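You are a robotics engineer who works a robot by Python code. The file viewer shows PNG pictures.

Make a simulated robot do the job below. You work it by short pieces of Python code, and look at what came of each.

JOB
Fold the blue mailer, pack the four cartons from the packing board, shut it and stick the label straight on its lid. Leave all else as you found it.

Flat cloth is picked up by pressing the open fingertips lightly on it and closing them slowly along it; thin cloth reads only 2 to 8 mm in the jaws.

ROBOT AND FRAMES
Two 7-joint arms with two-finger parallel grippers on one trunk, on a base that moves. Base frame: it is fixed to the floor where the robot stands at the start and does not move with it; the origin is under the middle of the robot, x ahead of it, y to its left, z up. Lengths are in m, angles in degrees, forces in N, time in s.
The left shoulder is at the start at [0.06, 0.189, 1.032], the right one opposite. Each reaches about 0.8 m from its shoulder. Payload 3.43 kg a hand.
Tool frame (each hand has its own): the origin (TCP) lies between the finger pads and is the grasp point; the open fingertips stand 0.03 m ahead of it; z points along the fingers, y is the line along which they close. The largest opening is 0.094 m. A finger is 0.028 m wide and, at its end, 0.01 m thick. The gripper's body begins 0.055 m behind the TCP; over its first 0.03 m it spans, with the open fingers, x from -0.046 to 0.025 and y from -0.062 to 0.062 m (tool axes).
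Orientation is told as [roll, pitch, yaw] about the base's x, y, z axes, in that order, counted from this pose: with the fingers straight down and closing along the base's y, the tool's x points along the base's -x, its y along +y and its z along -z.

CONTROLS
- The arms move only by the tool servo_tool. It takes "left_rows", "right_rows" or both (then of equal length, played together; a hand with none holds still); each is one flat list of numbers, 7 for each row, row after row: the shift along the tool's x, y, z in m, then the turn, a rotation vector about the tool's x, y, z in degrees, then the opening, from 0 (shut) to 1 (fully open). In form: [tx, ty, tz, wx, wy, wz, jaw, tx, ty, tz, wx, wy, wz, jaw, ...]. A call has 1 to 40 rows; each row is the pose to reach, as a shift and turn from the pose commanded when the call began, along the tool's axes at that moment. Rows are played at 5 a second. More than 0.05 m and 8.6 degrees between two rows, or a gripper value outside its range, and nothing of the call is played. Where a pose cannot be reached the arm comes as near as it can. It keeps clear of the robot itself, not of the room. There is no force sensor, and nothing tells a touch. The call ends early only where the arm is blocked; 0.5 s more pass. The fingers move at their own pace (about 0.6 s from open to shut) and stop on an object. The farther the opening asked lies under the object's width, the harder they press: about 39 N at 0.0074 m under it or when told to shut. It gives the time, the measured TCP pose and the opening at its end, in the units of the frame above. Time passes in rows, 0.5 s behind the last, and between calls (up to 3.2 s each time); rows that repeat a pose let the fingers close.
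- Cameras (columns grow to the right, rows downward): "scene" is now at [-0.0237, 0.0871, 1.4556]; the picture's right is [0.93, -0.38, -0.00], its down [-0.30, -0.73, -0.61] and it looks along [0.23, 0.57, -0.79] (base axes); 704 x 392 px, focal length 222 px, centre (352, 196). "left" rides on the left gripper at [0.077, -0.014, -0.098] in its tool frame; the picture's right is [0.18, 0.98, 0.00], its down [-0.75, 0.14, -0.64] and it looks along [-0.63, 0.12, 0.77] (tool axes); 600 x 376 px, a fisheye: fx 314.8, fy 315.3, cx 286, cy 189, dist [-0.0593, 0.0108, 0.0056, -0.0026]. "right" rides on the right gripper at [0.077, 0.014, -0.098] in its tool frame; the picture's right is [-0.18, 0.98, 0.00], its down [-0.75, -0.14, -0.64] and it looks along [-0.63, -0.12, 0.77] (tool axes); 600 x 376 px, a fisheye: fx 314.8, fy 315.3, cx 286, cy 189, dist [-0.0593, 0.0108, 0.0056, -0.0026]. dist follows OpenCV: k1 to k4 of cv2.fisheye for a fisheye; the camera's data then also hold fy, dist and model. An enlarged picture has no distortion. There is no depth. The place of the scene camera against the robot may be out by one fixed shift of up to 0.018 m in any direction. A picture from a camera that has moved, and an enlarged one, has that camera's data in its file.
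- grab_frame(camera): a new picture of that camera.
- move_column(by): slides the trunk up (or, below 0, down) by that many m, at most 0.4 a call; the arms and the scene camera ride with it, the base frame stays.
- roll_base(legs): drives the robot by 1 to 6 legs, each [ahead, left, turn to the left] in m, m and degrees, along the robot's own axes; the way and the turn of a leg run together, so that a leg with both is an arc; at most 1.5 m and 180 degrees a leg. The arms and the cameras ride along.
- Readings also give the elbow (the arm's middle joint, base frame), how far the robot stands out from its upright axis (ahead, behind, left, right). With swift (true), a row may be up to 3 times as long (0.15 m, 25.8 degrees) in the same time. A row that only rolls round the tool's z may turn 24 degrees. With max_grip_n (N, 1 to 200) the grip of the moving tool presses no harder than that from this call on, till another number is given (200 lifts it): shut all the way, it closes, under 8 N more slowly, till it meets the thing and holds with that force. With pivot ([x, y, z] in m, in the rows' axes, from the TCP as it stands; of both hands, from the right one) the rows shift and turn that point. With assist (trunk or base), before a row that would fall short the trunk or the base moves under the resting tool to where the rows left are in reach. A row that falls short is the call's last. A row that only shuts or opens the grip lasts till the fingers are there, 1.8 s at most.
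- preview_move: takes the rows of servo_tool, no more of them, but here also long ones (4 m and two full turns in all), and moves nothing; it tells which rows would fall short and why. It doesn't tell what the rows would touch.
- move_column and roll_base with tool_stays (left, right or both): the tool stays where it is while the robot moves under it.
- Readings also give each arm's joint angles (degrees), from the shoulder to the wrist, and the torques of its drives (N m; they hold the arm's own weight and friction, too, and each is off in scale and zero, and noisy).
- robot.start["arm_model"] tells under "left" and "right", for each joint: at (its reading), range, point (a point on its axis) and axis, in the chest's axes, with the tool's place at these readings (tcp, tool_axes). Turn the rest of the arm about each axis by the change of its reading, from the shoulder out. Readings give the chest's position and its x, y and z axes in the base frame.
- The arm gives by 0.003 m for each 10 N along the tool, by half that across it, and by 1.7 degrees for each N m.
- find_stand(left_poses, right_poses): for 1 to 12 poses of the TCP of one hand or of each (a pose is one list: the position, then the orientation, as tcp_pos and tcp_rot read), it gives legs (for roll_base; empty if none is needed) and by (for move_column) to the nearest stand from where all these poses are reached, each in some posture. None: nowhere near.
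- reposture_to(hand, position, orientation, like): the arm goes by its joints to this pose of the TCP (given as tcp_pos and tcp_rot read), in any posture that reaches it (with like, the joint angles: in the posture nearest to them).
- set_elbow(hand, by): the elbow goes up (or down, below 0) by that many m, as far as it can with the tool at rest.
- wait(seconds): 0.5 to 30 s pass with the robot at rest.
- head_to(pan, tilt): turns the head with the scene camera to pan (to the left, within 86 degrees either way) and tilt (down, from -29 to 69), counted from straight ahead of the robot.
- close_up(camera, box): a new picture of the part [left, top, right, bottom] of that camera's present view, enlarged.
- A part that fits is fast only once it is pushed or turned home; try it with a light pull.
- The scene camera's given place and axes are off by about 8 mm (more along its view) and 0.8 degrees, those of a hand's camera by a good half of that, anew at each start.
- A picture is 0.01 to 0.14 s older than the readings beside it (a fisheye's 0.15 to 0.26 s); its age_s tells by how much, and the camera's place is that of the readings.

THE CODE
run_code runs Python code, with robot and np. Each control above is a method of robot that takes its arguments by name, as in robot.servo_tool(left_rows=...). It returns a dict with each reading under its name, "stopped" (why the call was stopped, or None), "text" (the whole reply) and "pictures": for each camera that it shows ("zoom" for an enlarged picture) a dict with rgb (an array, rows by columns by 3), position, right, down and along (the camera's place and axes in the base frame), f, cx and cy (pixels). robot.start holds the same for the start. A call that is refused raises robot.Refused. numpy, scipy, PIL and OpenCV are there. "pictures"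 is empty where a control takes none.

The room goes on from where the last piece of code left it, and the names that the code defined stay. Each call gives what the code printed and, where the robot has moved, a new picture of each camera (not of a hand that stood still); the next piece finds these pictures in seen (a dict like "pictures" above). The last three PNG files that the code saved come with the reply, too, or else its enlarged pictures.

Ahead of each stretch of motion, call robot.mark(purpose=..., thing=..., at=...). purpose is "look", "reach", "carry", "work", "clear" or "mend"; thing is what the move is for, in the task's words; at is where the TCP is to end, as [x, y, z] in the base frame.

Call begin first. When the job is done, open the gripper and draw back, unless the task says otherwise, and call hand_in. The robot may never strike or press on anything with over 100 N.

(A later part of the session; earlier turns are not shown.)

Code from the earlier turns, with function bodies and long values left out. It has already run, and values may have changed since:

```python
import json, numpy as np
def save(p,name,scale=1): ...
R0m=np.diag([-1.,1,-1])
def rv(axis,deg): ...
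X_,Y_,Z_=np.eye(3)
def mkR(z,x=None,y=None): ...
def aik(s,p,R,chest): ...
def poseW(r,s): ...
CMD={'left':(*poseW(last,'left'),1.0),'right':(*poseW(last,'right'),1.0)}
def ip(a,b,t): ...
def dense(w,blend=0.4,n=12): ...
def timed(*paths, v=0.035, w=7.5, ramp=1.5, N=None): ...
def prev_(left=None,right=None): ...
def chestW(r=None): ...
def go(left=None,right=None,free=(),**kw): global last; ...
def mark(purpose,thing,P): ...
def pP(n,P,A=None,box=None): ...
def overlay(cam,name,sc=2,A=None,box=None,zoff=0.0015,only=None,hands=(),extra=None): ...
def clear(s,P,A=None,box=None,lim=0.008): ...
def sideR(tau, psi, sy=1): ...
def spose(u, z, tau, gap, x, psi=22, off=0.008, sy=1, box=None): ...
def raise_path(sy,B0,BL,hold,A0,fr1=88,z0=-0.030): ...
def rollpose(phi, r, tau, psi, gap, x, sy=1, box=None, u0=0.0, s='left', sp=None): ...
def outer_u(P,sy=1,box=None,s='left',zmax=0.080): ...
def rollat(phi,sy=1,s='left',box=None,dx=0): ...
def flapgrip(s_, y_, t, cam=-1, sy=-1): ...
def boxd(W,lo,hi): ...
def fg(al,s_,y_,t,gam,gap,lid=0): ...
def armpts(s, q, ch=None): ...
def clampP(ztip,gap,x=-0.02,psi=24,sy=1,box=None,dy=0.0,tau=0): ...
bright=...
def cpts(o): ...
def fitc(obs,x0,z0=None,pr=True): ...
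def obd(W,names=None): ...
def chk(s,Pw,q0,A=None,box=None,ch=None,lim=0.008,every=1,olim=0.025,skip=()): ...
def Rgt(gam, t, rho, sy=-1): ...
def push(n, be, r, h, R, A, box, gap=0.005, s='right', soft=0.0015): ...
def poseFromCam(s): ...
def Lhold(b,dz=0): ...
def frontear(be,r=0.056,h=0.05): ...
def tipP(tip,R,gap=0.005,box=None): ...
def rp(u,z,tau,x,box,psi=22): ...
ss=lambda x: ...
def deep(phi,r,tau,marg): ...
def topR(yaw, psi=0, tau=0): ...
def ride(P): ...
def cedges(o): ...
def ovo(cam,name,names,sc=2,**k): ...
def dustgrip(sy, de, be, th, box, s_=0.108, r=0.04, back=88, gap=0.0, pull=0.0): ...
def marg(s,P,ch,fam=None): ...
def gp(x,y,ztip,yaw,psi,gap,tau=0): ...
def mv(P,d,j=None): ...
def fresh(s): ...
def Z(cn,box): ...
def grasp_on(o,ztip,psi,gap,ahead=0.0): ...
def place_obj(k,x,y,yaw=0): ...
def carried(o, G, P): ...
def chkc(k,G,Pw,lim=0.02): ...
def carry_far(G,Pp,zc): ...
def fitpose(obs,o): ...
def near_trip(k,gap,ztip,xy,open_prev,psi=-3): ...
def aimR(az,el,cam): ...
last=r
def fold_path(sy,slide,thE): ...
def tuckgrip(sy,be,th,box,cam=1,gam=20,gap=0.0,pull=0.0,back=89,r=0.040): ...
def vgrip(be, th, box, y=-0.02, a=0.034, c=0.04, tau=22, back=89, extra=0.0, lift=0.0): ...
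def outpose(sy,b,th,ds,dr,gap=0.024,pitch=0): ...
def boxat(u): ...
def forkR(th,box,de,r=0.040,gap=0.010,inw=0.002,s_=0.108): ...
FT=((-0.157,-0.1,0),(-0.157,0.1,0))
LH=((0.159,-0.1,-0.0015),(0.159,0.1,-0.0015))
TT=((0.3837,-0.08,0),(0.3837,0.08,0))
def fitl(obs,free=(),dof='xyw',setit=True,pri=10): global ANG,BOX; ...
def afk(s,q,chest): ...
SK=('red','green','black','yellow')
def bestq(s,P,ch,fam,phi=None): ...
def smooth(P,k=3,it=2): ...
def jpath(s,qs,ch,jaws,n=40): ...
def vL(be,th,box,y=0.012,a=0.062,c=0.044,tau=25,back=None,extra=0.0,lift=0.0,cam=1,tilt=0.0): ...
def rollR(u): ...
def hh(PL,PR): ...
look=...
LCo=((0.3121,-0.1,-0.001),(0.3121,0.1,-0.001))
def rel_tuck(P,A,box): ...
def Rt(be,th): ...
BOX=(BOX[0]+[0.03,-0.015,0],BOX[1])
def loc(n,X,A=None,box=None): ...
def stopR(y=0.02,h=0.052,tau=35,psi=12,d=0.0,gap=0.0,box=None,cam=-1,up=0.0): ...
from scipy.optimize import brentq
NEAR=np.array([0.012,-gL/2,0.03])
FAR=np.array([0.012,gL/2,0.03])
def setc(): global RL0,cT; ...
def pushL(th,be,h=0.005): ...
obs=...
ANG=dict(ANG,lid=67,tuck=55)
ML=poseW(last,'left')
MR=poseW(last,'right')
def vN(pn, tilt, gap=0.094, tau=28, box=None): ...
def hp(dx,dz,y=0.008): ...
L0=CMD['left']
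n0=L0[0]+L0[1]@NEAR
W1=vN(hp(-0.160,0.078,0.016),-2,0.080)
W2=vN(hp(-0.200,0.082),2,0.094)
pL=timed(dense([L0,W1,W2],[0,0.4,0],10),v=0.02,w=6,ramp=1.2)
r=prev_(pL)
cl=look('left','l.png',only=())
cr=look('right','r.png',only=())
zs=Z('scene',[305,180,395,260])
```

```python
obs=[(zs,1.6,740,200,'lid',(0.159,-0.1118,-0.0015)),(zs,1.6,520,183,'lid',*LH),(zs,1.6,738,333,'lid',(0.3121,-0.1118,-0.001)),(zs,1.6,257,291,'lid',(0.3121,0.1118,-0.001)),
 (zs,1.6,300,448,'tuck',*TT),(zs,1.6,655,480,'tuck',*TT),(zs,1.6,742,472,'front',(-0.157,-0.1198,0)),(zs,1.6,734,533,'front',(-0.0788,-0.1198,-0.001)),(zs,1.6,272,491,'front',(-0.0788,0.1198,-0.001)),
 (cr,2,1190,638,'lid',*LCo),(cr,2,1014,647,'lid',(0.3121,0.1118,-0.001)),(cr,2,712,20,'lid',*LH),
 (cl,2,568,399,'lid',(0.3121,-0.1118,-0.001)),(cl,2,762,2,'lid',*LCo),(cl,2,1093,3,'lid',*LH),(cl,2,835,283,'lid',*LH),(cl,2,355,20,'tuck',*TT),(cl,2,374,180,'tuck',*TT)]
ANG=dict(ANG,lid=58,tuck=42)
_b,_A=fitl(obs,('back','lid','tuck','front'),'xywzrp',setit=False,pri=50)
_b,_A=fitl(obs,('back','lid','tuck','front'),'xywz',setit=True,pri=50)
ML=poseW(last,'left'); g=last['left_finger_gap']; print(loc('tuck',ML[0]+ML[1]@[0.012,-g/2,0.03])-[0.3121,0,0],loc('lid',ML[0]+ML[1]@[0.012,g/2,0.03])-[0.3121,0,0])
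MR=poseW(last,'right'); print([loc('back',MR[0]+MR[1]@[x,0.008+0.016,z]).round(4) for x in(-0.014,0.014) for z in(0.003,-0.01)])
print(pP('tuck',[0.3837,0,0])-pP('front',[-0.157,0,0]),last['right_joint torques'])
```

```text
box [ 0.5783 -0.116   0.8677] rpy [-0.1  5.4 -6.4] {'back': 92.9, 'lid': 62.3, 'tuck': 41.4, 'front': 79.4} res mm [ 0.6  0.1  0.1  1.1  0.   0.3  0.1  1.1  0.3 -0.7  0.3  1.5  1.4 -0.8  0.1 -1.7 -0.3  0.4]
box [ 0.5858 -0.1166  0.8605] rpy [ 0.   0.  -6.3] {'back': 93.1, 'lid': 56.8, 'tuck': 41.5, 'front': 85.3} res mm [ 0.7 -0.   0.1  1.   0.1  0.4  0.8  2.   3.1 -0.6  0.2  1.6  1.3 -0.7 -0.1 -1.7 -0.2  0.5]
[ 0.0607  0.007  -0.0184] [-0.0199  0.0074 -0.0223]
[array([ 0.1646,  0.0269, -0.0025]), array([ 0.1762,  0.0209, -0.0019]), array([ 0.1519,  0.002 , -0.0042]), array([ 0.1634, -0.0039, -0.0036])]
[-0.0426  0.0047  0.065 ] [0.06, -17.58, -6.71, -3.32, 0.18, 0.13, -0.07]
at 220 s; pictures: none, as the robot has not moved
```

```python
TH=ANG['lid']; B_=ANG['tuck']; GV=0.076
def pushV(th,be,c=0.057,h=0.004,n=-0.001,y=0.008,gap=GV):
    A=dict(ANG,lid=th,tuck=be); p2=pP('tuck',[0.3121+c,y,n],A)
    def f(ti):
        P=vN(p2,ti,gap); return -loc('lid',P[0]+P[1]@[0.012,gap/2,0.03],A)[2]-h
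    ti=brentq(f,-30,60); return vN(p2,ti,gap),A,ti
res=[pushV(TH,B_,n=-0.012,h=0.014)]+[pushV(TH,b,h=0.006,n=-0.0015+0.002*(b-B_)/45) for b in (B_+1,B_+9,B_+18,B_+27,B_+35,B_+41,B_+44)]
pL=[x[0] for x in res]; AA=[x[1] for x in res]
for (P,A,ti) in res: print(round(A['tuck']),(pP('tuck',[0.3837,0,0],A,BOX)-pP('front',[-0.157,0,0],A,BOX)),round(ti,1),round(hh(P,CMD['right']),3))
for th,be in((TH,108),(TH+8,108)):
    P,A,ti=pushV(th,be,h=0.002); print(th,be,round(ti,1),round(hh(P,CMD['right']),3),clear('left',P,A,lim=0.012),pP('tuck',[0.3837,0,0],A,BOX)-pP('front',[-0.157,0,0],A,BOX))
chk('left',pL,last['left_joint angles'],AA,BOX,lim=0.012,skip=SK)
r=prev_(pL)
if 'every row is in reach' in r['text']:
    mark('work','tuck flap of the blue mailer',pL[-1])
    ok=go(pL); ANG=AA[-1]
    cl=look('left','l.png'); cr=look('right','r.png')
    zs=Z('scene',[305,180,395,260]); overlay(bright(zs,190),'s.png',1.6,zoff=0,only=['lid','tuck','front'])
```

```text
41 [-0.0426  0.0047  0.065 ] 4.1 0.066
42 [-0.0423  0.0047  0.0638] 4.7 0.063
50 [-0.0395  0.0044  0.0542] 10.2 0.065
59 [-0.0348  0.0039  0.044 ] 15.9 0.065
68 [-0.0286  0.0032  0.0347] 20.7 0.062
76 [-0.0219  0.0024  0.0273] 23.8 0.058
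82 [-0.0163  0.0018  0.0224] 25.2 0.055
85 [-0.0133  0.0015  0.0202] 25.6 0.052
56.75241879959202 108 17.9 0.032 f+/lid:-0.1 f-/tuck:-0.9 [ 0.0122 -0.0014  0.0091]
64.75241879959202 108 25.9 0.041 f+/lid:-0.1 f-/front:1.4 f-/tuck:-0.9 [ 0.0127 -0.0014 -0.0115]
reach 8 of 8
0 [ 0.507 -0.096  1.053] 0.81 [-4, 42, 7, 108, -121, -34, 34] f+/lid:11.7 f-/tuck:9.6 
1 [ 0.509 -0.096  1.042] 0.81 [-4, 38, 18, 101, -121, -33, 33] f+/lid:3.7 f-/tuck:-1.0 
2 [ 0.508 -0.096  1.037] 0.81 [-4, 32, 30, 99, -109, -30, 20] f+/lid:3.8 f-/tuck:-1.3 
3 [ 0.507 -0.096  1.031] 0.81 [-4, 27, 39, 96, -96, -29, 4] f+/lid:3.9 f-/tuck:-1.3 
4 [ 0.509 -0.096  1.026] 0.81 [-3, 21, 51, 90, -87, -29, -6] f+/lid:3.9 f-/tuck:-1.3 
5 [ 0.512 -0.097  1.021] 0.81 [-3, 18, 58, 86, -82, -29, -12] f+/lid:4.0 f-/tuck:-1.5 
6 [ 0.516 -0.097  1.017] 0.81 [-3, 18, 60, 84, -79, -30, -15] f+/lid:4.0 f-/tuck:-1.5 
7 [ 0.518 -0.097  1.016] 0.81 [-3, 18, 60, 84, -79, -30, -16] f+/lid:4.0 f-/tuck:-1.5 
preview: every row is in reach
t 221.5 rows 8 chest [ 0.0611 -0.1594  1.2766 -0.5   ]
left at [ 0.5181 -0.098   1.0164] err mm [ 0.2 -0.6  0.6] deg [ 0.1  0.6 -0.3] gap 0.0768 q [-3.6, 36.6, 27.8, 106.1, -65.8, -32.2, -30.7] tq [0.27, -13.02, -9.42, -3.94, 0.43, -0.87, -0.15]
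at 222 s; pictures: scene, left, l.png, r.png, s.png
```

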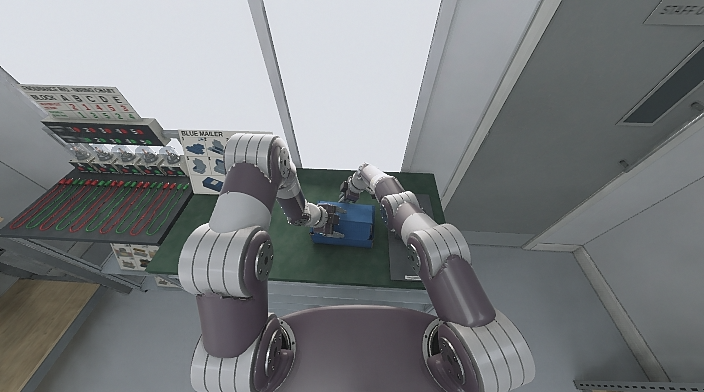

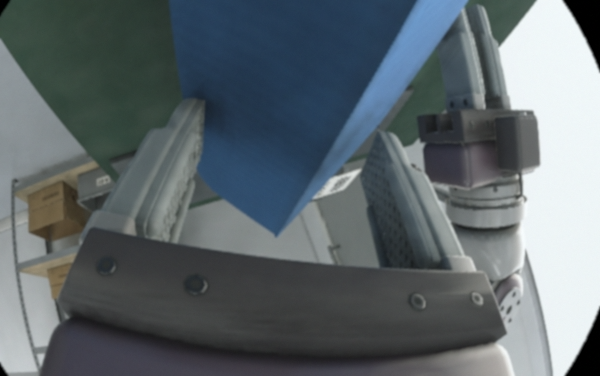

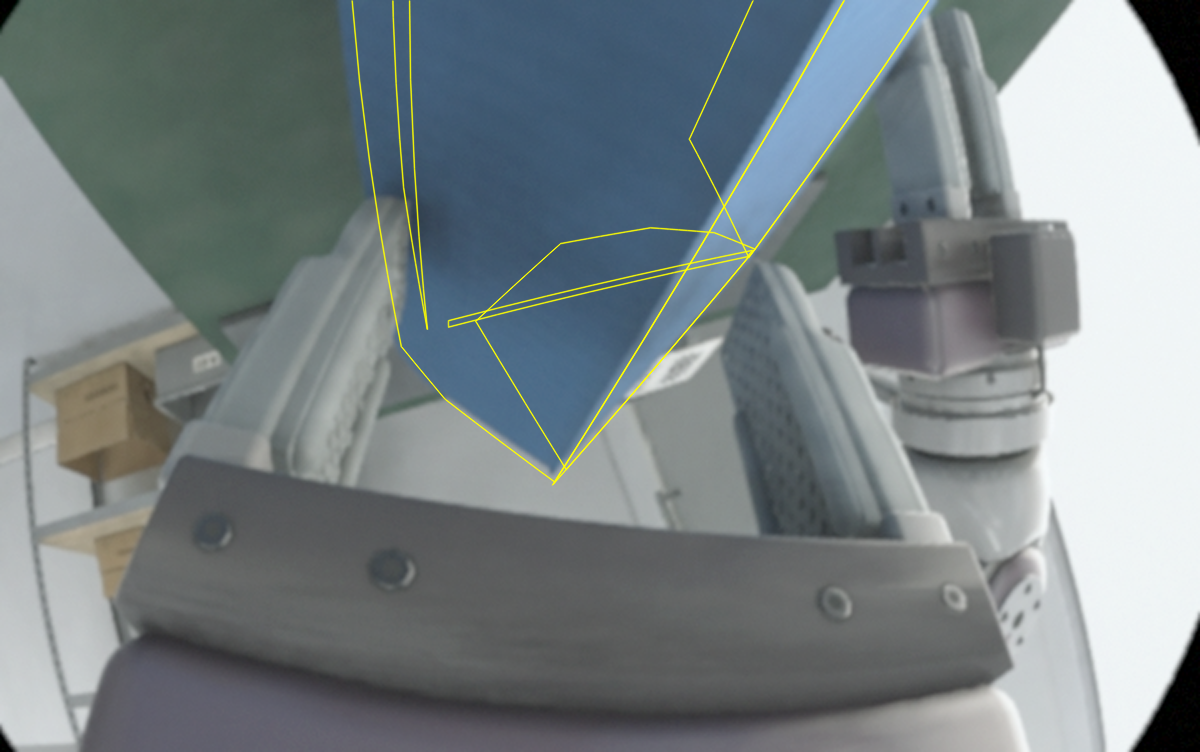

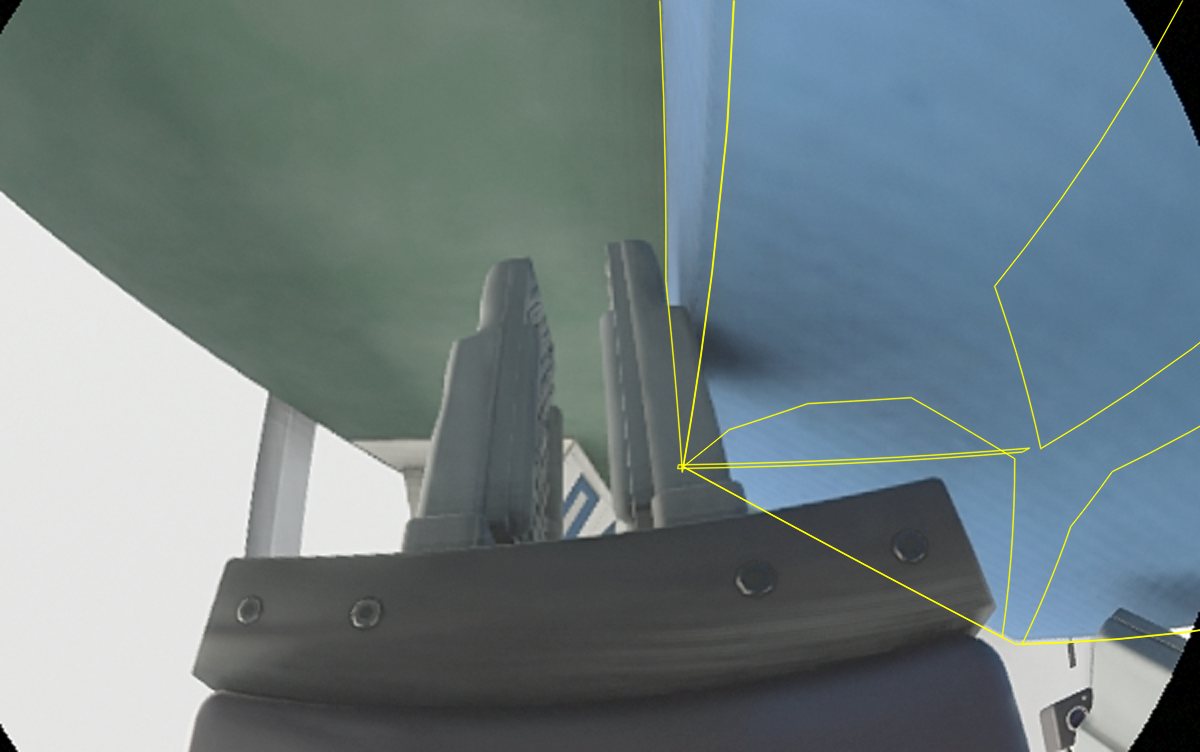

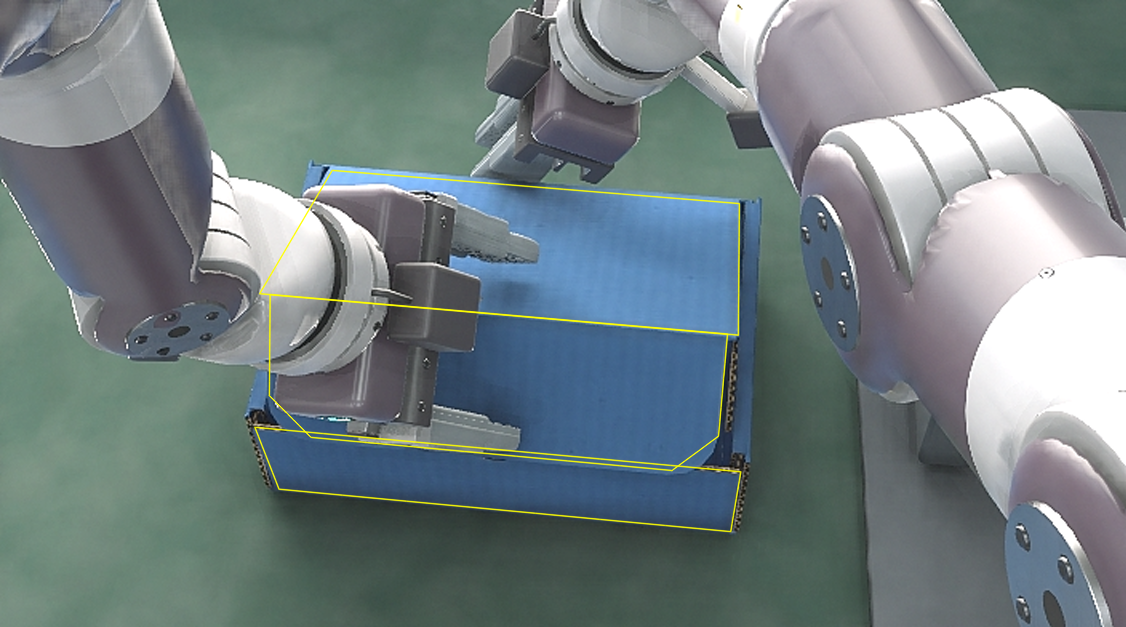

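```python
res=[pushV(TH,b,h=h,n=0.0008) for b,h in ((89,0.006),(95,0.0055),(101,0.005),(106,0.004),(109,0.0035))]
pL=[x[0] for x in res]; AA=[x[1] for x in res]
print([float(round(hh(a,CMD['right']),3)) for a in pL])
r=prev_(pL)
if 'every row is in reach' in r['text']:
    mark('work','tuck flap of the blue mailer',pL[-1])
    ok=go(pL); ANG=AA[-1]
    cl=look('left','l.png'); cr=look('right','r.png')
    zs=Z('scene',[305,180,395,260]); save(bright(zs,170),'s.png',1.6)
```

```text
[0.049, 0.044, 0.037, 0.032, 0.029]
preview: every row is in reach
t 222.9 rows 5 chest [ 0.0616 -0.1593  1.2767 -0.5   ]
left at [ 0.5449 -0.0999  1.0041] err mm [-0.1  0.6  0.1] deg [-0.2  0.2 -0.1] gap 0.0768 q [-4.0, 46.7, 16.1, 101.8, -86.5, -28.9, -6.2] tq [-0.34, -14.3, -9.21, -3.88, 0.51, -0.61, -0.1]
at 223 s; pictures: scene, left, l.png, r.png, s.png
```

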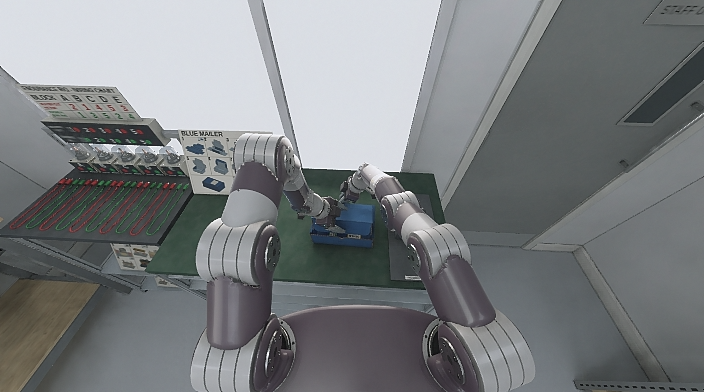

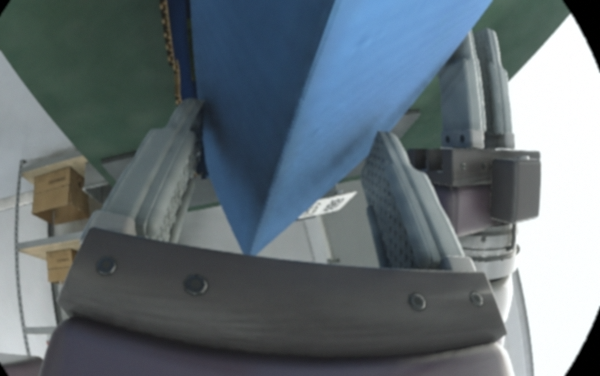

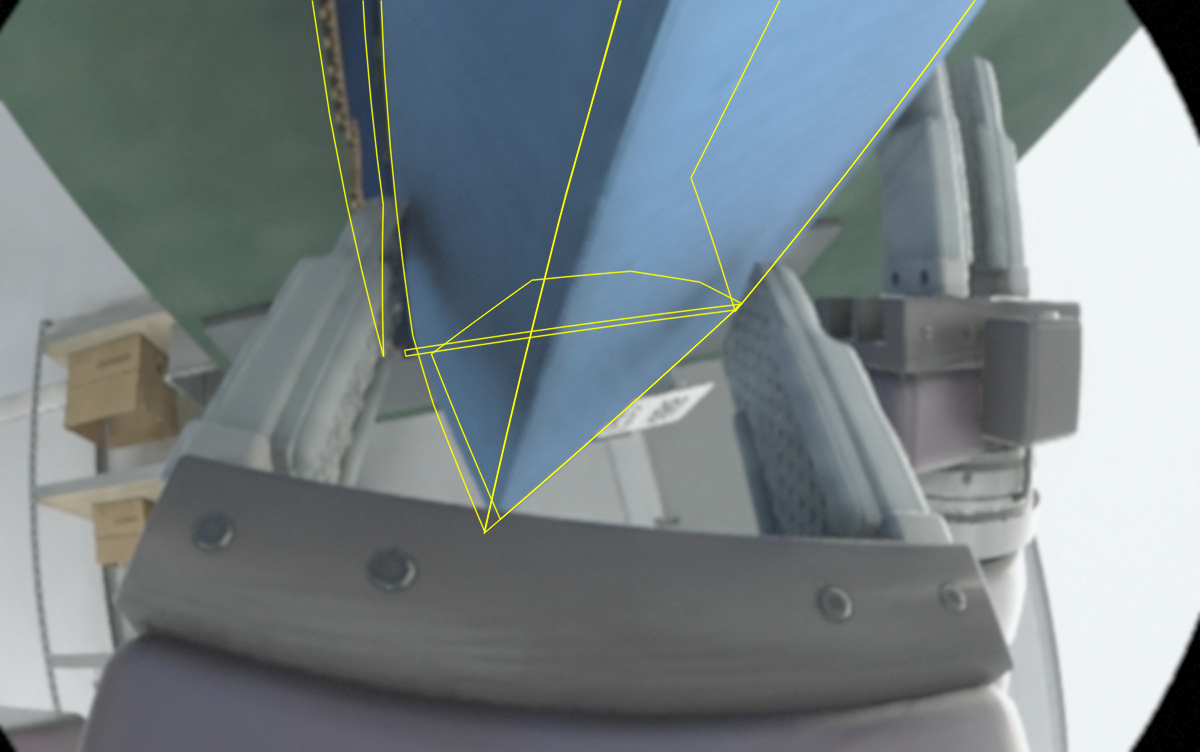

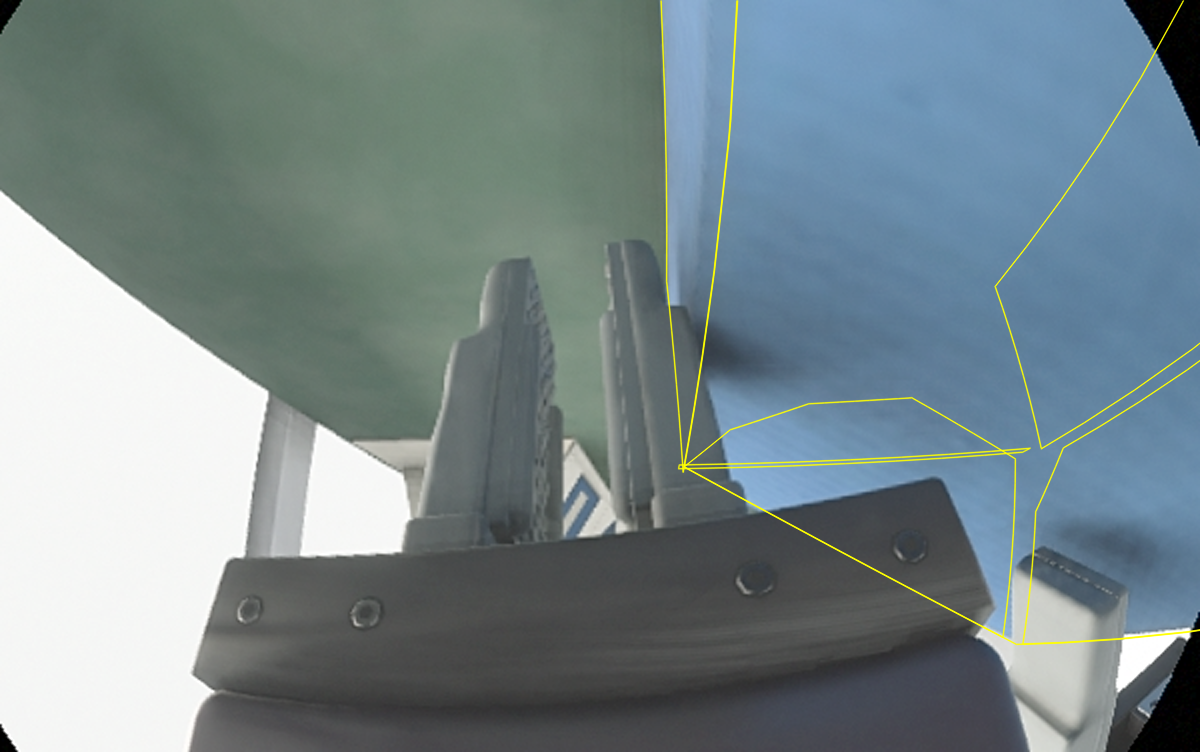

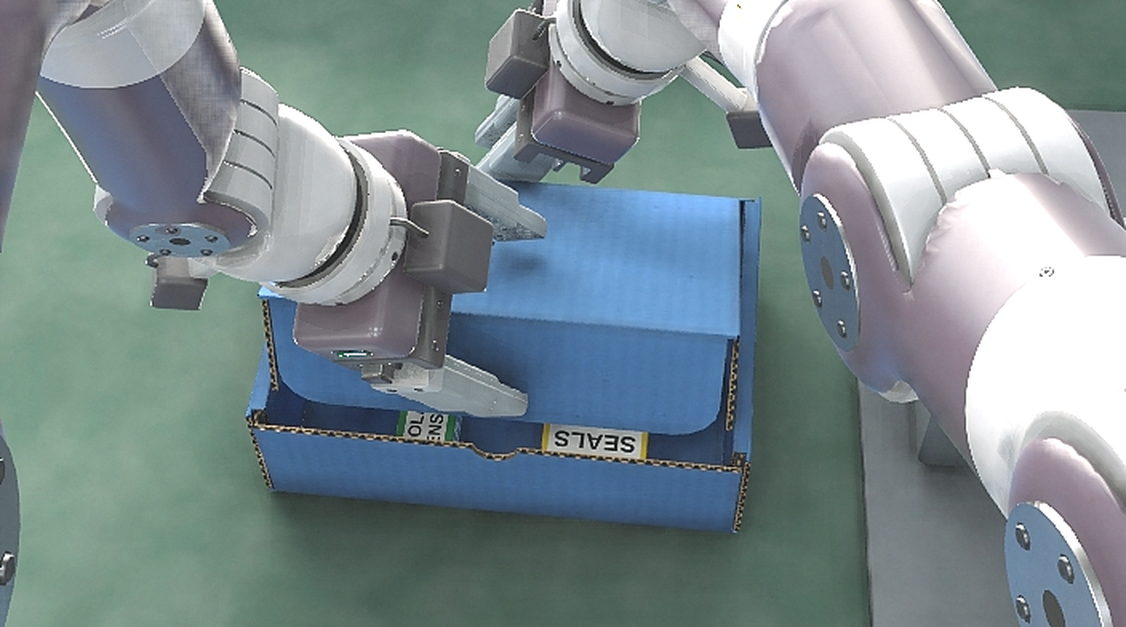

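```python
obs=[(zs,1.6,741,200,'lid',(0.159,-0.1118,-0.0015)),(zs,1.6,520,183,'lid',*LH),(zs,1.6,738,337,'lid',(0.3121,-0.1118,-0.001)),(zs,1.6,259,295,'lid',(0.3121,0.1118,-0.001)),
 (zs,1.6,335,405,'tuck',*TT),(zs,1.6,665,434,'tuck',*TT),(zs,1.6,742,472,'front',(-0.157,-0.1198,0)),(zs,1.6,253,424,'front',(-0.157,0.1198,0)),(zs,1.6,734,532,'front',(-0.0788,-0.1198,-0.001)),(zs,1.6,272,490,'front',(-0.0788,0.1198,-0.001)),
 (cr,2,1190,628,'lid',*LCo),(cr,2,712,20,'lid',*LH),
 (cl,2,503,512,'lid',(0.3121,-0.1118,-0.001)),(cl,2,675,2,'lid',*LCo),(cl,2,985,3,'lid',*LH),(cl,2,785,262,'lid',*LH),(cl,2,381,20,'tuck',*TT),(cl,2,393,170,'tuck',*TT),(cl,2,328,10,'front',*FT),(cl,2,338,90,'front',*FT)]
_b,_A=fitl(obs,('back','lid','tuck','front'),'xywz',setit=False,pri=50)
ML=poseW(last,'left'); g=last['left_finger_gap']
print(loc('tuck',ML[0]+ML[1]@[0.012,-g/2,0.03],_A,_b)-[0.3121,0,0],loc('lid',ML[0]+ML[1]@[0.012,g/2,0.03],_A,_b)-[0.159,0,0])
print(pP('tuck',[0.3837,0,0],_A,_b)-pP('front',[-0.157,0,0],_A,_b))
print(loc('tuck',ML[0]+ML[1]@[0.012,-g/2,0.03])-[0.3121,0,0],loc('lid',ML[0]+ML[1]@[0.012,g/2,0.03])-[0.159,0,0])
```

```text
box [ 0.5871 -0.1167  0.859 ] rpy [ 0.   0.  -6.5] {'back': 92.0, 'lid': 58.7, 'tuck': 106.8, 'front': 85.9} res mm [ 1.  -1.4  1.   1.4 -0.4  0.4  1.4  1.1  2.3  3.5 -1.5 -0.7  7.6  2.3  0.6  1.4 -0.2  0.2  0.5  0.4]
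[ 0.0539  0.0082 -0.0009] [ 0.0867  0.0084 -0.0049]
[ 0.0113 -0.0013  0.007 ]
[0.057  0.0084 0.0002] [ 0.0836  0.0084 -0.0037]
at 223 s; pictures: none, as the robot has not moved
```

```python
SF=0.0836
def farP(th,h,ti,gap=GV,y=0.008,s=SF):
    A=dict(ANG,lid=th); p1=pP('lid',[0.159+s,y,-h],A); P=vN(p1,ti,gap)
    return (p1-P[1]@[0.012,gap/2,0.03],P[1],P[2])
def lowV(th,be,h):
    A=dict(ANG,lid=th,tuck=be)
    def f(ti):
        P=farP(th,h,ti); return loc('tuck',P[0]+P[1]@[0.012,-GV/2,0.03],A)[2]-0.0008
    ti=brentq(f,-8,45); return farP(th,h,ti),A,ti
sch=[(57.3,109,0.0005),(59,109,-0.001),(61.5,107.5,-0.002),(64,105,-0.002),(66.5,102,-0.002),(68.5,98.5,-0.002),(70,95.5,-0.002)]
res=[lowV(*x) for x in sch]; pL=[x[0] for x in res]; AA=[x[1] for x in res]
for (P,A,ti) in res: print(A['lid'],A['tuck'],round(ti,1),(pP('tuck',[0.3837,0,0],A,BOX)-pP('front',[-0.157,0,0],A,BOX)),round(hh(P,CMD['right']),3),clear('left',P,A,lim=0.014))
r=prev_(pL)
```

```text
57.3 109 20.5 [ 0.0134 -0.0015  0.0074] 0.032 f+/lid:-1.4 f-/front:13.2 f-/tuck:-1.4
59 109 22.9 [ 0.0133 -0.0015  0.0031] 0.035 f+/lid:-1.4 f-/front:7.4 f-/tuck:-1.4 body/lid:12.7 body/tuck:12.7
61.5 107.5 23.5 [ 0.0116 -0.0013 -0.0031] 0.038 f+/lid:-1.5 f-/front:3.4 f-/tuck:-1.4 body/lid:13.5 body/tuck:13.5
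64 105 22.1 [ 0.0088 -0.001  -0.0092] 0.04 f+/lid:-1.4 f-/front:0.8 f-/tuck:-1.4
66.5 102 20.1 [ 0.0058 -0.0006 -0.0153] 0.04 f+/lid:-1.4 f-/front:-1.3 f-/tuck:-1.5
68.5 98.5 17.2 [ 0.0022 -0.0002 -0.02  ] 0.04 f+/lid:-1.3 f-/front:-0.4 f-/tuck:-1.5
70 95.5 14.8 [-0.0009  0.0001 -0.0235] 0.039 f+/lid:-1.3 f-/front:1.1 f-/tuck:-1.5
preview: every row is in reach
at 223 s; pictures: scene
```

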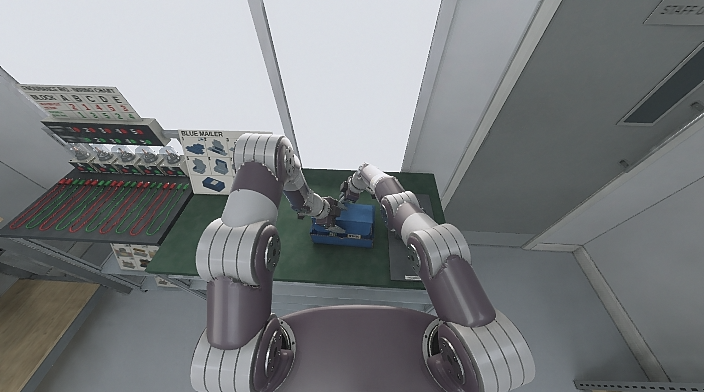

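```python
def lowV(th,be,h,gap):
    A=dict(ANG,lid=th,tuck=be)
    def f(ti):
        P=farP(th,h,ti,gap); return loc('tuck',P[0]+P[1]@[0.012,-gap/2,0.03],A)[2]-0.0008
    ti=brentq(f,0,45); return farP(th,h,ti,gap),A,ti
G2=0.0725
sch=[(57.3,109,0.0005,GV),(59,109,-0.001,GV),(61.5,109,-0.002,G2),(64,107.5,-0.002,G2),(66.5,105,-0.002,G2),(68.7,101.5,-0.002,G2),(70.5,98,-0.002,G2)]
res=[lowV(*x) for x in sch]; pL=[x[0] for x in res]; AA=[x[1] for x in res]
for (P,A,ti) in res: print(A['lid'],A['tuck'],round(ti,1),(pP('tuck',[0.3837,0,0],A,BOX)-pP('front',[-0.157,0,0],A,BOX)),round(hh(P,CMD['right']),3),clear('left',P,A,lim=0.014))
r=prev_(pL)
if 'every row is in reach' in r['text']:
    mark('work','lid of the blue mailer',pL[-1])
    ok=go(pL); ANG=AA[-1]
    cl=look('left','l.png'); cr=look('right','r.png')
    zs=Z('scene',[305,180,395,260]); save(bright(zs,170),'s.png',1.6)
```

```text
57.3 109 20.5 [ 0.0134 -0.0015  0.0074] 0.032 f+/lid:-1.4 f-/front:13.2 f-/tuck:-1.4
59 109 22.9 [ 0.0133 -0.0015  0.0031] 0.035 f+/lid:-1.4 f-/front:7.4 f-/tuck:-1.4 body/lid:12.7 body/tuck:12.7
61.5 109 21.2 [ 0.0134 -0.0015 -0.0033] 0.039 f+/lid:-1.3 f-/front:7.6 f-/tuck:-1.3
64 107.5 21.1 [ 0.0119 -0.0013 -0.0095] 0.04 f+/lid:-1.4 f-/front:4.7 f-/tuck:-1.3
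66.5 105 19.4 [ 0.0095 -0.0011 -0.0157] 0.04 f+/lid:-1.4 f-/front:2.3 f-/tuck:-1.4
68.7 101.5 15.9 [ 0.0059 -0.0007 -0.0211] 0.04 f+/lid:-1.3 f-/front:1.6 f-/tuck:-1.5
70.5 98 12.4 [ 0.0024 -0.0003 -0.0254] 0.039 f+/lid:-1.1 f-/front:3.8 f-/lid:10.7 f-/tuck:-1.4
preview: every row is in reach
t 224.8 rows 7 chest [ 0.0611 -0.1594  1.2767 -0.5   ]
left at [ 0.5399 -0.1012  0.9877] err mm [ 1.1 -1.4  1.9] deg [-0.3 -0.6  0. ] gap 0.0734 q [-4.0, 51.8, 11.6, 100.6, -97.3, -28.9, 6.1] tq [0.1, -12.28, -6.38, -2.24, 0.22, -0.07, 0.02]
at 225 s; pictures: scene, left, l.png, r.png, s.png
```

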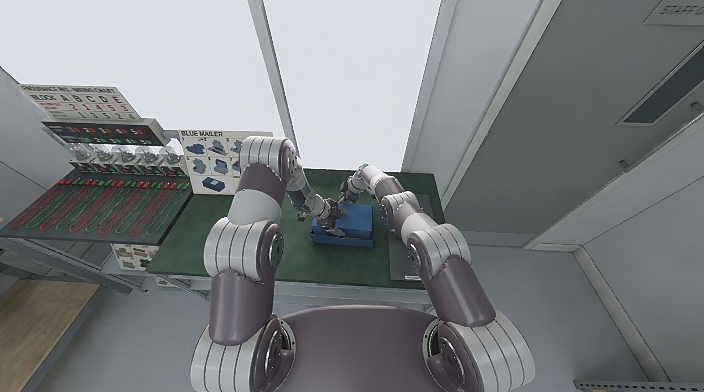

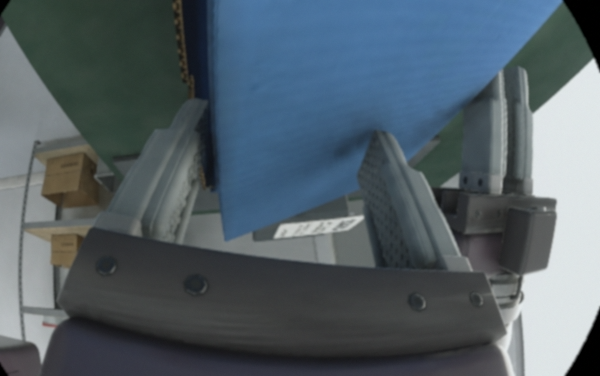

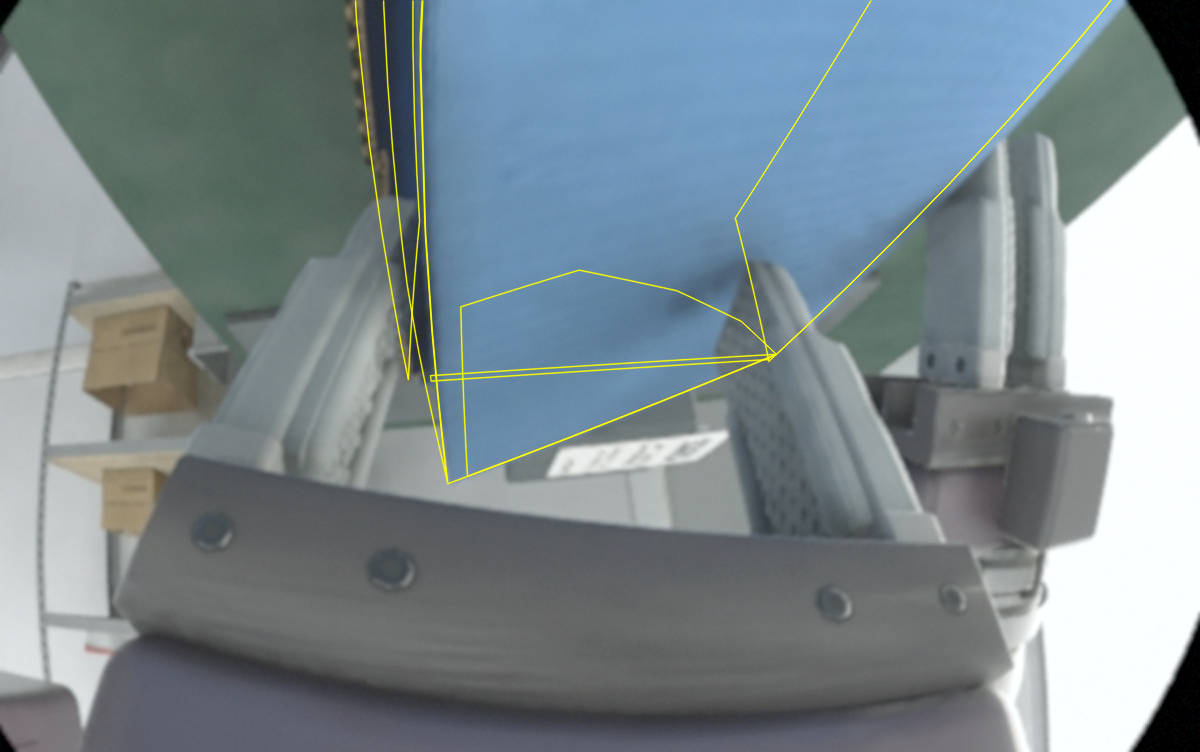

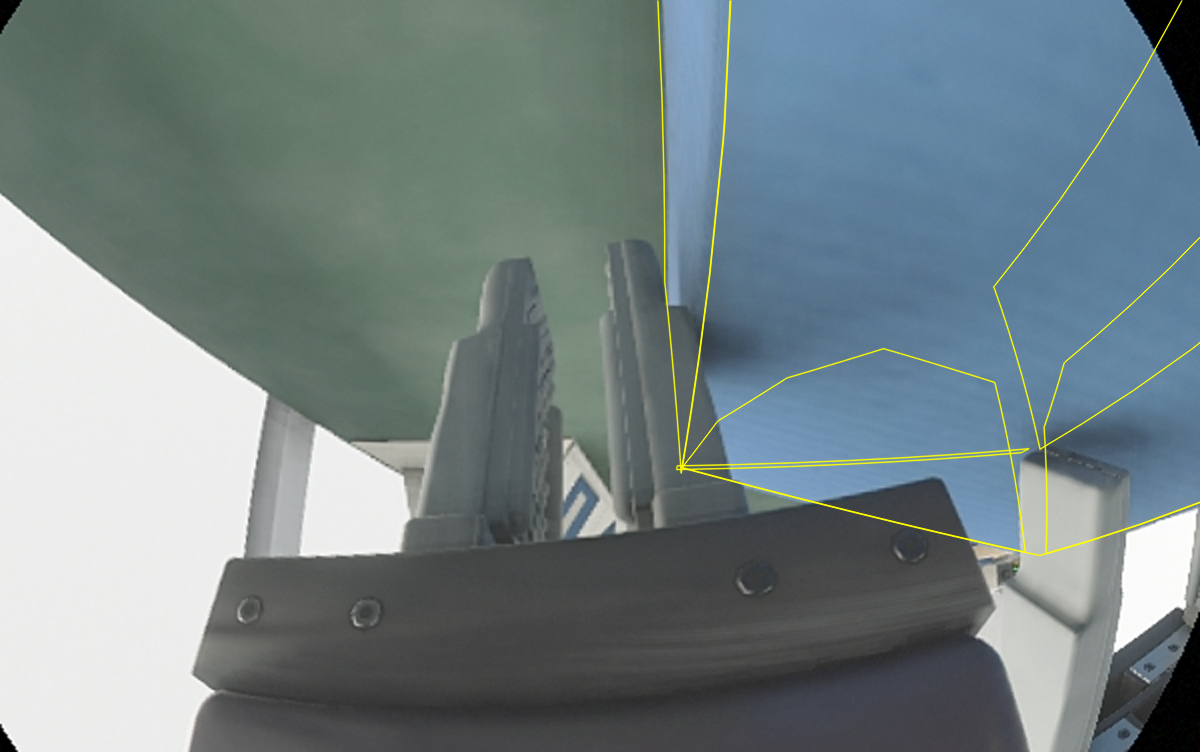

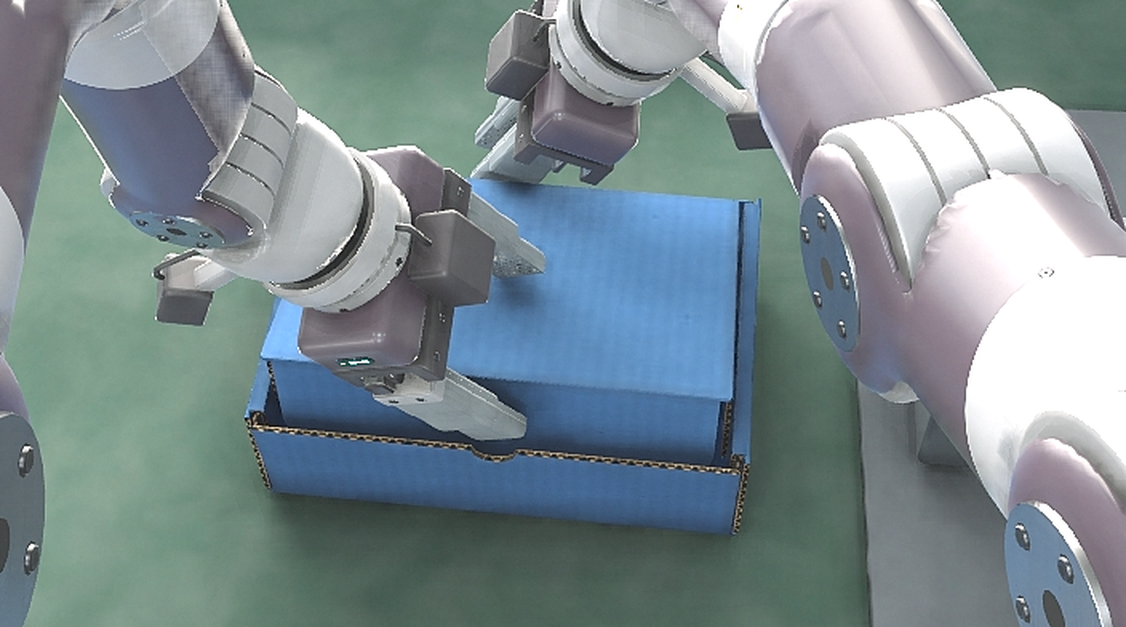

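```python
ch=chestW()
print(R0m)
for psi in(0,4,8,12,16):
    Pl=gp(0.659,-0.40,0.937,-5.3,psi,0.092); Ph=gp(0.659,-0.40,0.985,-5.3,psi,0.092); Pp=gp(0.63,-0.142,0.943,-6.4,psi+3,0.078); Pq=gp(0.63,-0.142,0.99,-6.4,psi,0.078)
    print(psi,[marg('right',P,ch,1) for P in(Pl,Ph,Pp,Pq)])
for dz in(0.05,0.1,-0.05):
    c=(ch[0],ch[1],ch[2]+dz,ch[3]); print(dz,[marg('right',gp(0.659,-0.40,0.937,-5.3,psi,0.092),c,1) for psi in(0,4,8)])
Ph=gp(0.655,-0.40,0.99,-5.3,12,0.092); Q=aik('right',Ph[0],Ph[1],ch); print(Q[Q[:,5]>0].round())
```

```text
[[-1.  0.  0.]
 [ 0.  1.  0.]
 [ 0.  0. -1.]]
0 [(4, [0, 50, 0]), (2, [0, 52, 0]), (7, [-2, 47, 30]), None]
4 [(14, [0, 40, 0]), (10, [0, 44, 0]), (14, [-5, 40, 34]), (6, [-3, 49, 31])]
8 [(22, [0, 32, 0]), (18, [0, 36, 0]), (22, [-10, 33, 39]), (13, [-6, 41, 34])]
12 [(28, [0, 26, 0]), (26, [0, 28, 0]), (28, [-18, 26, 47]), (20, [-11, 34, 40])]
16 [(36, [0, 18, 0]), (32, [0, 22, 0]), (32, [-28, 22, 57]), (25, [-17, 29, 46])]
0.05 [(6, [0, 48, 0]), (16, [0, 38, 0]), (24, [0, 30, 0])]
0.1 [(4, [0, 50, 0]), (16, [0, 38, 0]), (24, [0, 30, 0])]
-0.05 [(2, [0, 52, 0]), (10, [0, 44, 0]), (18, [0, 36, 0])]
[[ 5. 39. 74.  3.  0. 52. -0.]
 [ 5. 38. 72.  8.  0. 50. -0.]
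 [ 5. 37. 69. 13.  0. 48. -0.]
 [ 5. 37. 66. 19.  0. 46. -0.]
 [ 5. 37. 63. 24.  0. 44. -0.]
 [ 5. 38. 59. 30.  0. 42. -0.]
 [ 5. 38. 54. 35.  0. 40. -0.]
 [ 5. 40. 50. 41.  0. 38. -0.]
 [ 5. 41. 44. 47.  0. 36. -0.]
 [ 5. 43. 38. 53.  0. 34. -0.]
 [ 5. 46. 30. 59.  0. 32. -0.]
 [ 5. 50. 21. 67.  0. 30. -0.]
 [ 5. 56.  8. 76.  0. 28. -0.]]
at 225 s; pictures: none, as the robot has not moved
```

```python
G3=0.082
ths=[72,75,78.5,82,85,87.3,88.6,89]; pL=[];AA=[]
for i,th in enumerate(ths):
    gap=G3 if i else 0.078
    A=dict(ANG,lid=th,tuck=min(97,180-th-4))
    def f(ti):
        P=farP(th,-0.002,ti,gap); return (P[0]+P[1]@[0.012,-gap/2,0.03])[2]-pP('front',[-0.157,0,0])[2]-0.009+0.002*i/7
    ti=brentq(f,-20,45); pL.append(farP(th,-0.002,ti,gap)); AA.append(A); print(th,round(ti,1),clear('left',pL[-1],A,lim=0.012))
chk('left',pL,last['left_joint angles'],AA,BOX,lim=0.0,skip=SK,every=2)
R0=CMD['right']; ex=BOX[1][:,0]
Ra=(R0[0]+0.010*ex+np.array([0,-0.018,0.032]),R0[1],R0[2])
Rb=(np.array([0.675,-0.19,1.02]),rv(Y_,-9)@rv(Z_,-8)@R0[1],0.3)
HOV=gp(0.652,-0.399,0.972,-5.3,5,0.094)
qb=bestq('right',Rb,ch,-1,138); qe=bestq('right',HOV,ch,1,132); print(qb.round(),qe.round())
qm=np.array([-5,38,28,80,-90,0,62]); qn=np.array([2,42,28,72,-35,18,28])
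for q in(qb,qm,qn,qe): F=afk('right',q,ch); print(F[0].round(3),F[1][:,2].round(2),F[1][:,0].round(2))
```

```text
72 9.4 f+/lid:-1.3 f-/front:6.2 f-/tuck:3.9
75 6.1 f+/lid:-1.4 f-/front:7.2 f-/tuck:10.1
78.5 2.8 f+/lid:-1.3 f-/front:7.5 f-/tuck:11.5
82 -0.6 f+/lid:-1.4 f-/front:7.7 f-/lid:11.4 f-/tuck:11.3
85 -3.4 f+/lid:-1.2 f-/front:7.5 f-/lid:11.0 f-/tuck:11.0
87.3 -5.6 f+/lid:-1.5 f-/front:7.1 f-/lid:11.9 f-/tuck:11.9
88.6 -6.7 f+/lid:-1.4 f-/front:6.7
89 -6.9 f+/lid:-1.3 f-/front:6.5
reach 8 of 8
0 [ 0.537 -0.1    0.985] 0.83 [-4, 50, 17, 95, -107, -30, 17] f+/lid:-1.3 
2 [ 0.536 -0.1    0.981] 0.87 [-4, 51, 19, 88, -123, -34, 36] f+/lid:-1.3 
4 [ 0.539 -0.1    0.976] 0.87 [-4, 54, 19, 81, -134, -40, 49] f+/lid:-1.2 
6 [ 0.541 -0.1    0.973] 0.87 [-4, 57, 17, 78, -138, -44, 55] f+/lid:-1.4 
7 [ 0.542 -0.1    0.972] 0.87 [-4, 57, 16, 78, -138, -44, 55] f+/lid:-1.3 
[  -9.   51.   29.   58. -126.  -27.   61.] [ 5. 54. 27. 51.  0. 43. -0.]
[ 0.675 -0.19   1.02 ] [ 0.34  0.42 -0.84] [-0.06 -0.88 -0.47]
[ 0.668 -0.306  1.061] [ 0.56  0.04 -0.83] [-0.69 -0.53 -0.49]
[ 0.657 -0.409  1.04 ] [ 0.38 -0.19 -0.91] [-0.93 -0.06 -0.37]
[ 0.649 -0.399  1.002] [ 0.09 -0.01 -1.  ] [-0.99  0.09 -0.09]
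at 225 s; pictures: none, as the robot has not moved
```

```python
qm=np.array([-5,42,27,79,-88,0,58]); qn=np.array([2,46,27,69,-35,18,28])
mid=jpath('right',[qb,qm,qn,qe],ch,[0.3,0.6,0.9,1.0],45)
full=smooth([ip(R0,Ra,t) for t in np.linspace(0,1,8)[:-1]]+[ip(Ra,Rb,t) for t in np.linspace(0,1,10)[:-1]]+mid,3,2)
full[-1]=HOV
pR=[R0,R0]+timed(full,v=0.034,w=7.6,ramp=1.5); print(len(pR))
pL2=pL+[pL[-1]]*(len(pR)-len(pL)); A2=AA+[AA[-1]]*(len(pR)-len(pL))
chk('right',pR,last['right_joint angles'],A2,BOX,lim=0.02,skip=SK,olim=0.035)
print([float(round(hh(a,b),3)) for a,b in zip(pL2,pR)])
r=prev_(pL2,pR)
```

```text
20
reach 20 of 20
0 [ 0.686 -0.117  0.947] 0.17 [-15, 82, 18, 23, -147, -47, 87] f+/back:0.3 f+/lid:0.4 
1 [ 0.686 -0.117  0.947] 0.17 [-15, 82, 13, 29, -146, -45, 85] f+/back:0.3 f+/lid:0.4 
2 [ 0.689 -0.123  0.956] 0.17 [-15, 81, 11, 31, -146, -46, 85] f+/back:5.7 f+/lid:5.7 
3 [ 0.691 -0.143  0.982] 0.19 [-13, 74, 11, 43, -143, -41, 80] f+/back:18.7 f+/lid:18.7 
4 [ 0.684 -0.168  1.003] 0.25 [-11, 61, 21, 52, -136, -33, 72]  
5 [ 0.678 -0.193  1.018] 0.31 [-9, 51, 30, 57, -127, -26, 66]  
6 [ 0.676 -0.213  1.025] 0.37 [-8, 49, 26, 67, -118, -20, 61]  
7 [ 0.674 -0.231  1.029] 0.41 [-7, 47, 27, 71, -111, -15, 60]  
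8 [ 0.671 -0.251  1.032] 0.46 [-7, 46, 25, 75, -103, -10, 58]  
9 [ 0.669 -0.27   1.033] 0.51 [-6, 46, 21, 81, -89, -6, 49]  
10 [ 0.667 -0.291  1.034] 0.56 [-6, 43, 25, 80, -86, -3, 52]  
11 [ 0.666 -0.311  1.035] 0.61 [-5, 42, 26, 79, -87, 1, 58]  
12 [ 0.667 -0.332  1.034] 0.66 [-4, 43, 25, 80, -81, 4, 58]  
13 [ 0.668 -0.356  1.033] 0.72 [-2, 41, 31, 74, -61, 7, 43]  
14 [ 0.669 -0.381  1.031] 0.79 [0, 42, 32, 70, -49, 12, 36]  
15 [ 0.667 -0.402  1.025] 0.87 [1, 44, 31, 68, -37, 17, 28]  
16 [ 0.661 -0.413  1.018] 0.92 [3, 47, 27, 66, -25, 23, 20]  f+~label:33
17 [ 0.655 -0.413  1.009] 0.96 [4, 53, 20, 65, -13, 30, 11]  f+~disp:33 f+~label:28
18 [ 0.65  -0.404  1.003] 0.99 [5, 55, 23, 56, -3, 39, 2]  f+~disp:29 f+~label:27 f-~disp:32 f-~label:33
19 [ 0.649 -0.399  1.002] 1.0 [5, 58, 18, 59, 0, 41, 0]  f+~disp:29 f+~label:29 f-~disp:29 f-~label:29
[0.037, 0.037, 0.04, 0.051, 0.063, 0.081, 0.09, 0.101, 0.113, 0.126, 0.14, 0.157, 0.175, 0.195, 0.213, 0.226, 0.233, 0.233, 0.222, 0.217]
preview: every row is in reach
at 225 s; pictures: scene
```

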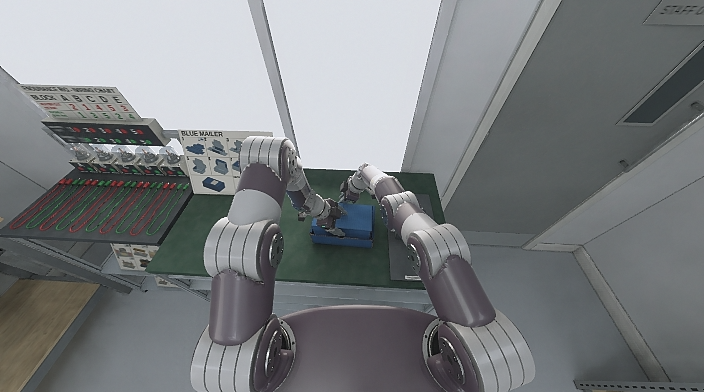

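```python
mark('work','lid of the blue mailer',pL2[-1])
ok=go(pL2,pR); ANG=AA[-1]
cl=look('left','l.png'); cr=look('right','r.png',only=())
zs=Z('scene',[305,180,395,260]); save(bright(zs,170),'s.png',1.6)
```

```text
t 229.9 rows 20 chest [ 0.0561 -0.1618  1.2774 -0.5   ]
left at [ 0.546  -0.1006  0.9873] err mm [ 4.5 -0.5 14.9] deg [-0.9 -3.2 -0.4] gap 0.0814 q [-3.9, 63.2, -0.8, 90.7, -134.3, -41.7, 49.7] tq [0.76, 1.79, 3.28, 2.03, -1.36, 2.3, 0.7]
right at [ 0.65   -0.3982  1.0024] err mm [0.6 0.5 0.5] deg [-0.1 -0.3 -0.1] gap 0.0932 q [4.8, 73.1, -14.6, 78.0, -0.2, 38.3, 0.4] tq [-0.14, -16.5, -6.57, -2.74, -0.11, -0.21, -0.04]
at 230 s; pictures: scene, right, left, l.png, r.png, s.png
```

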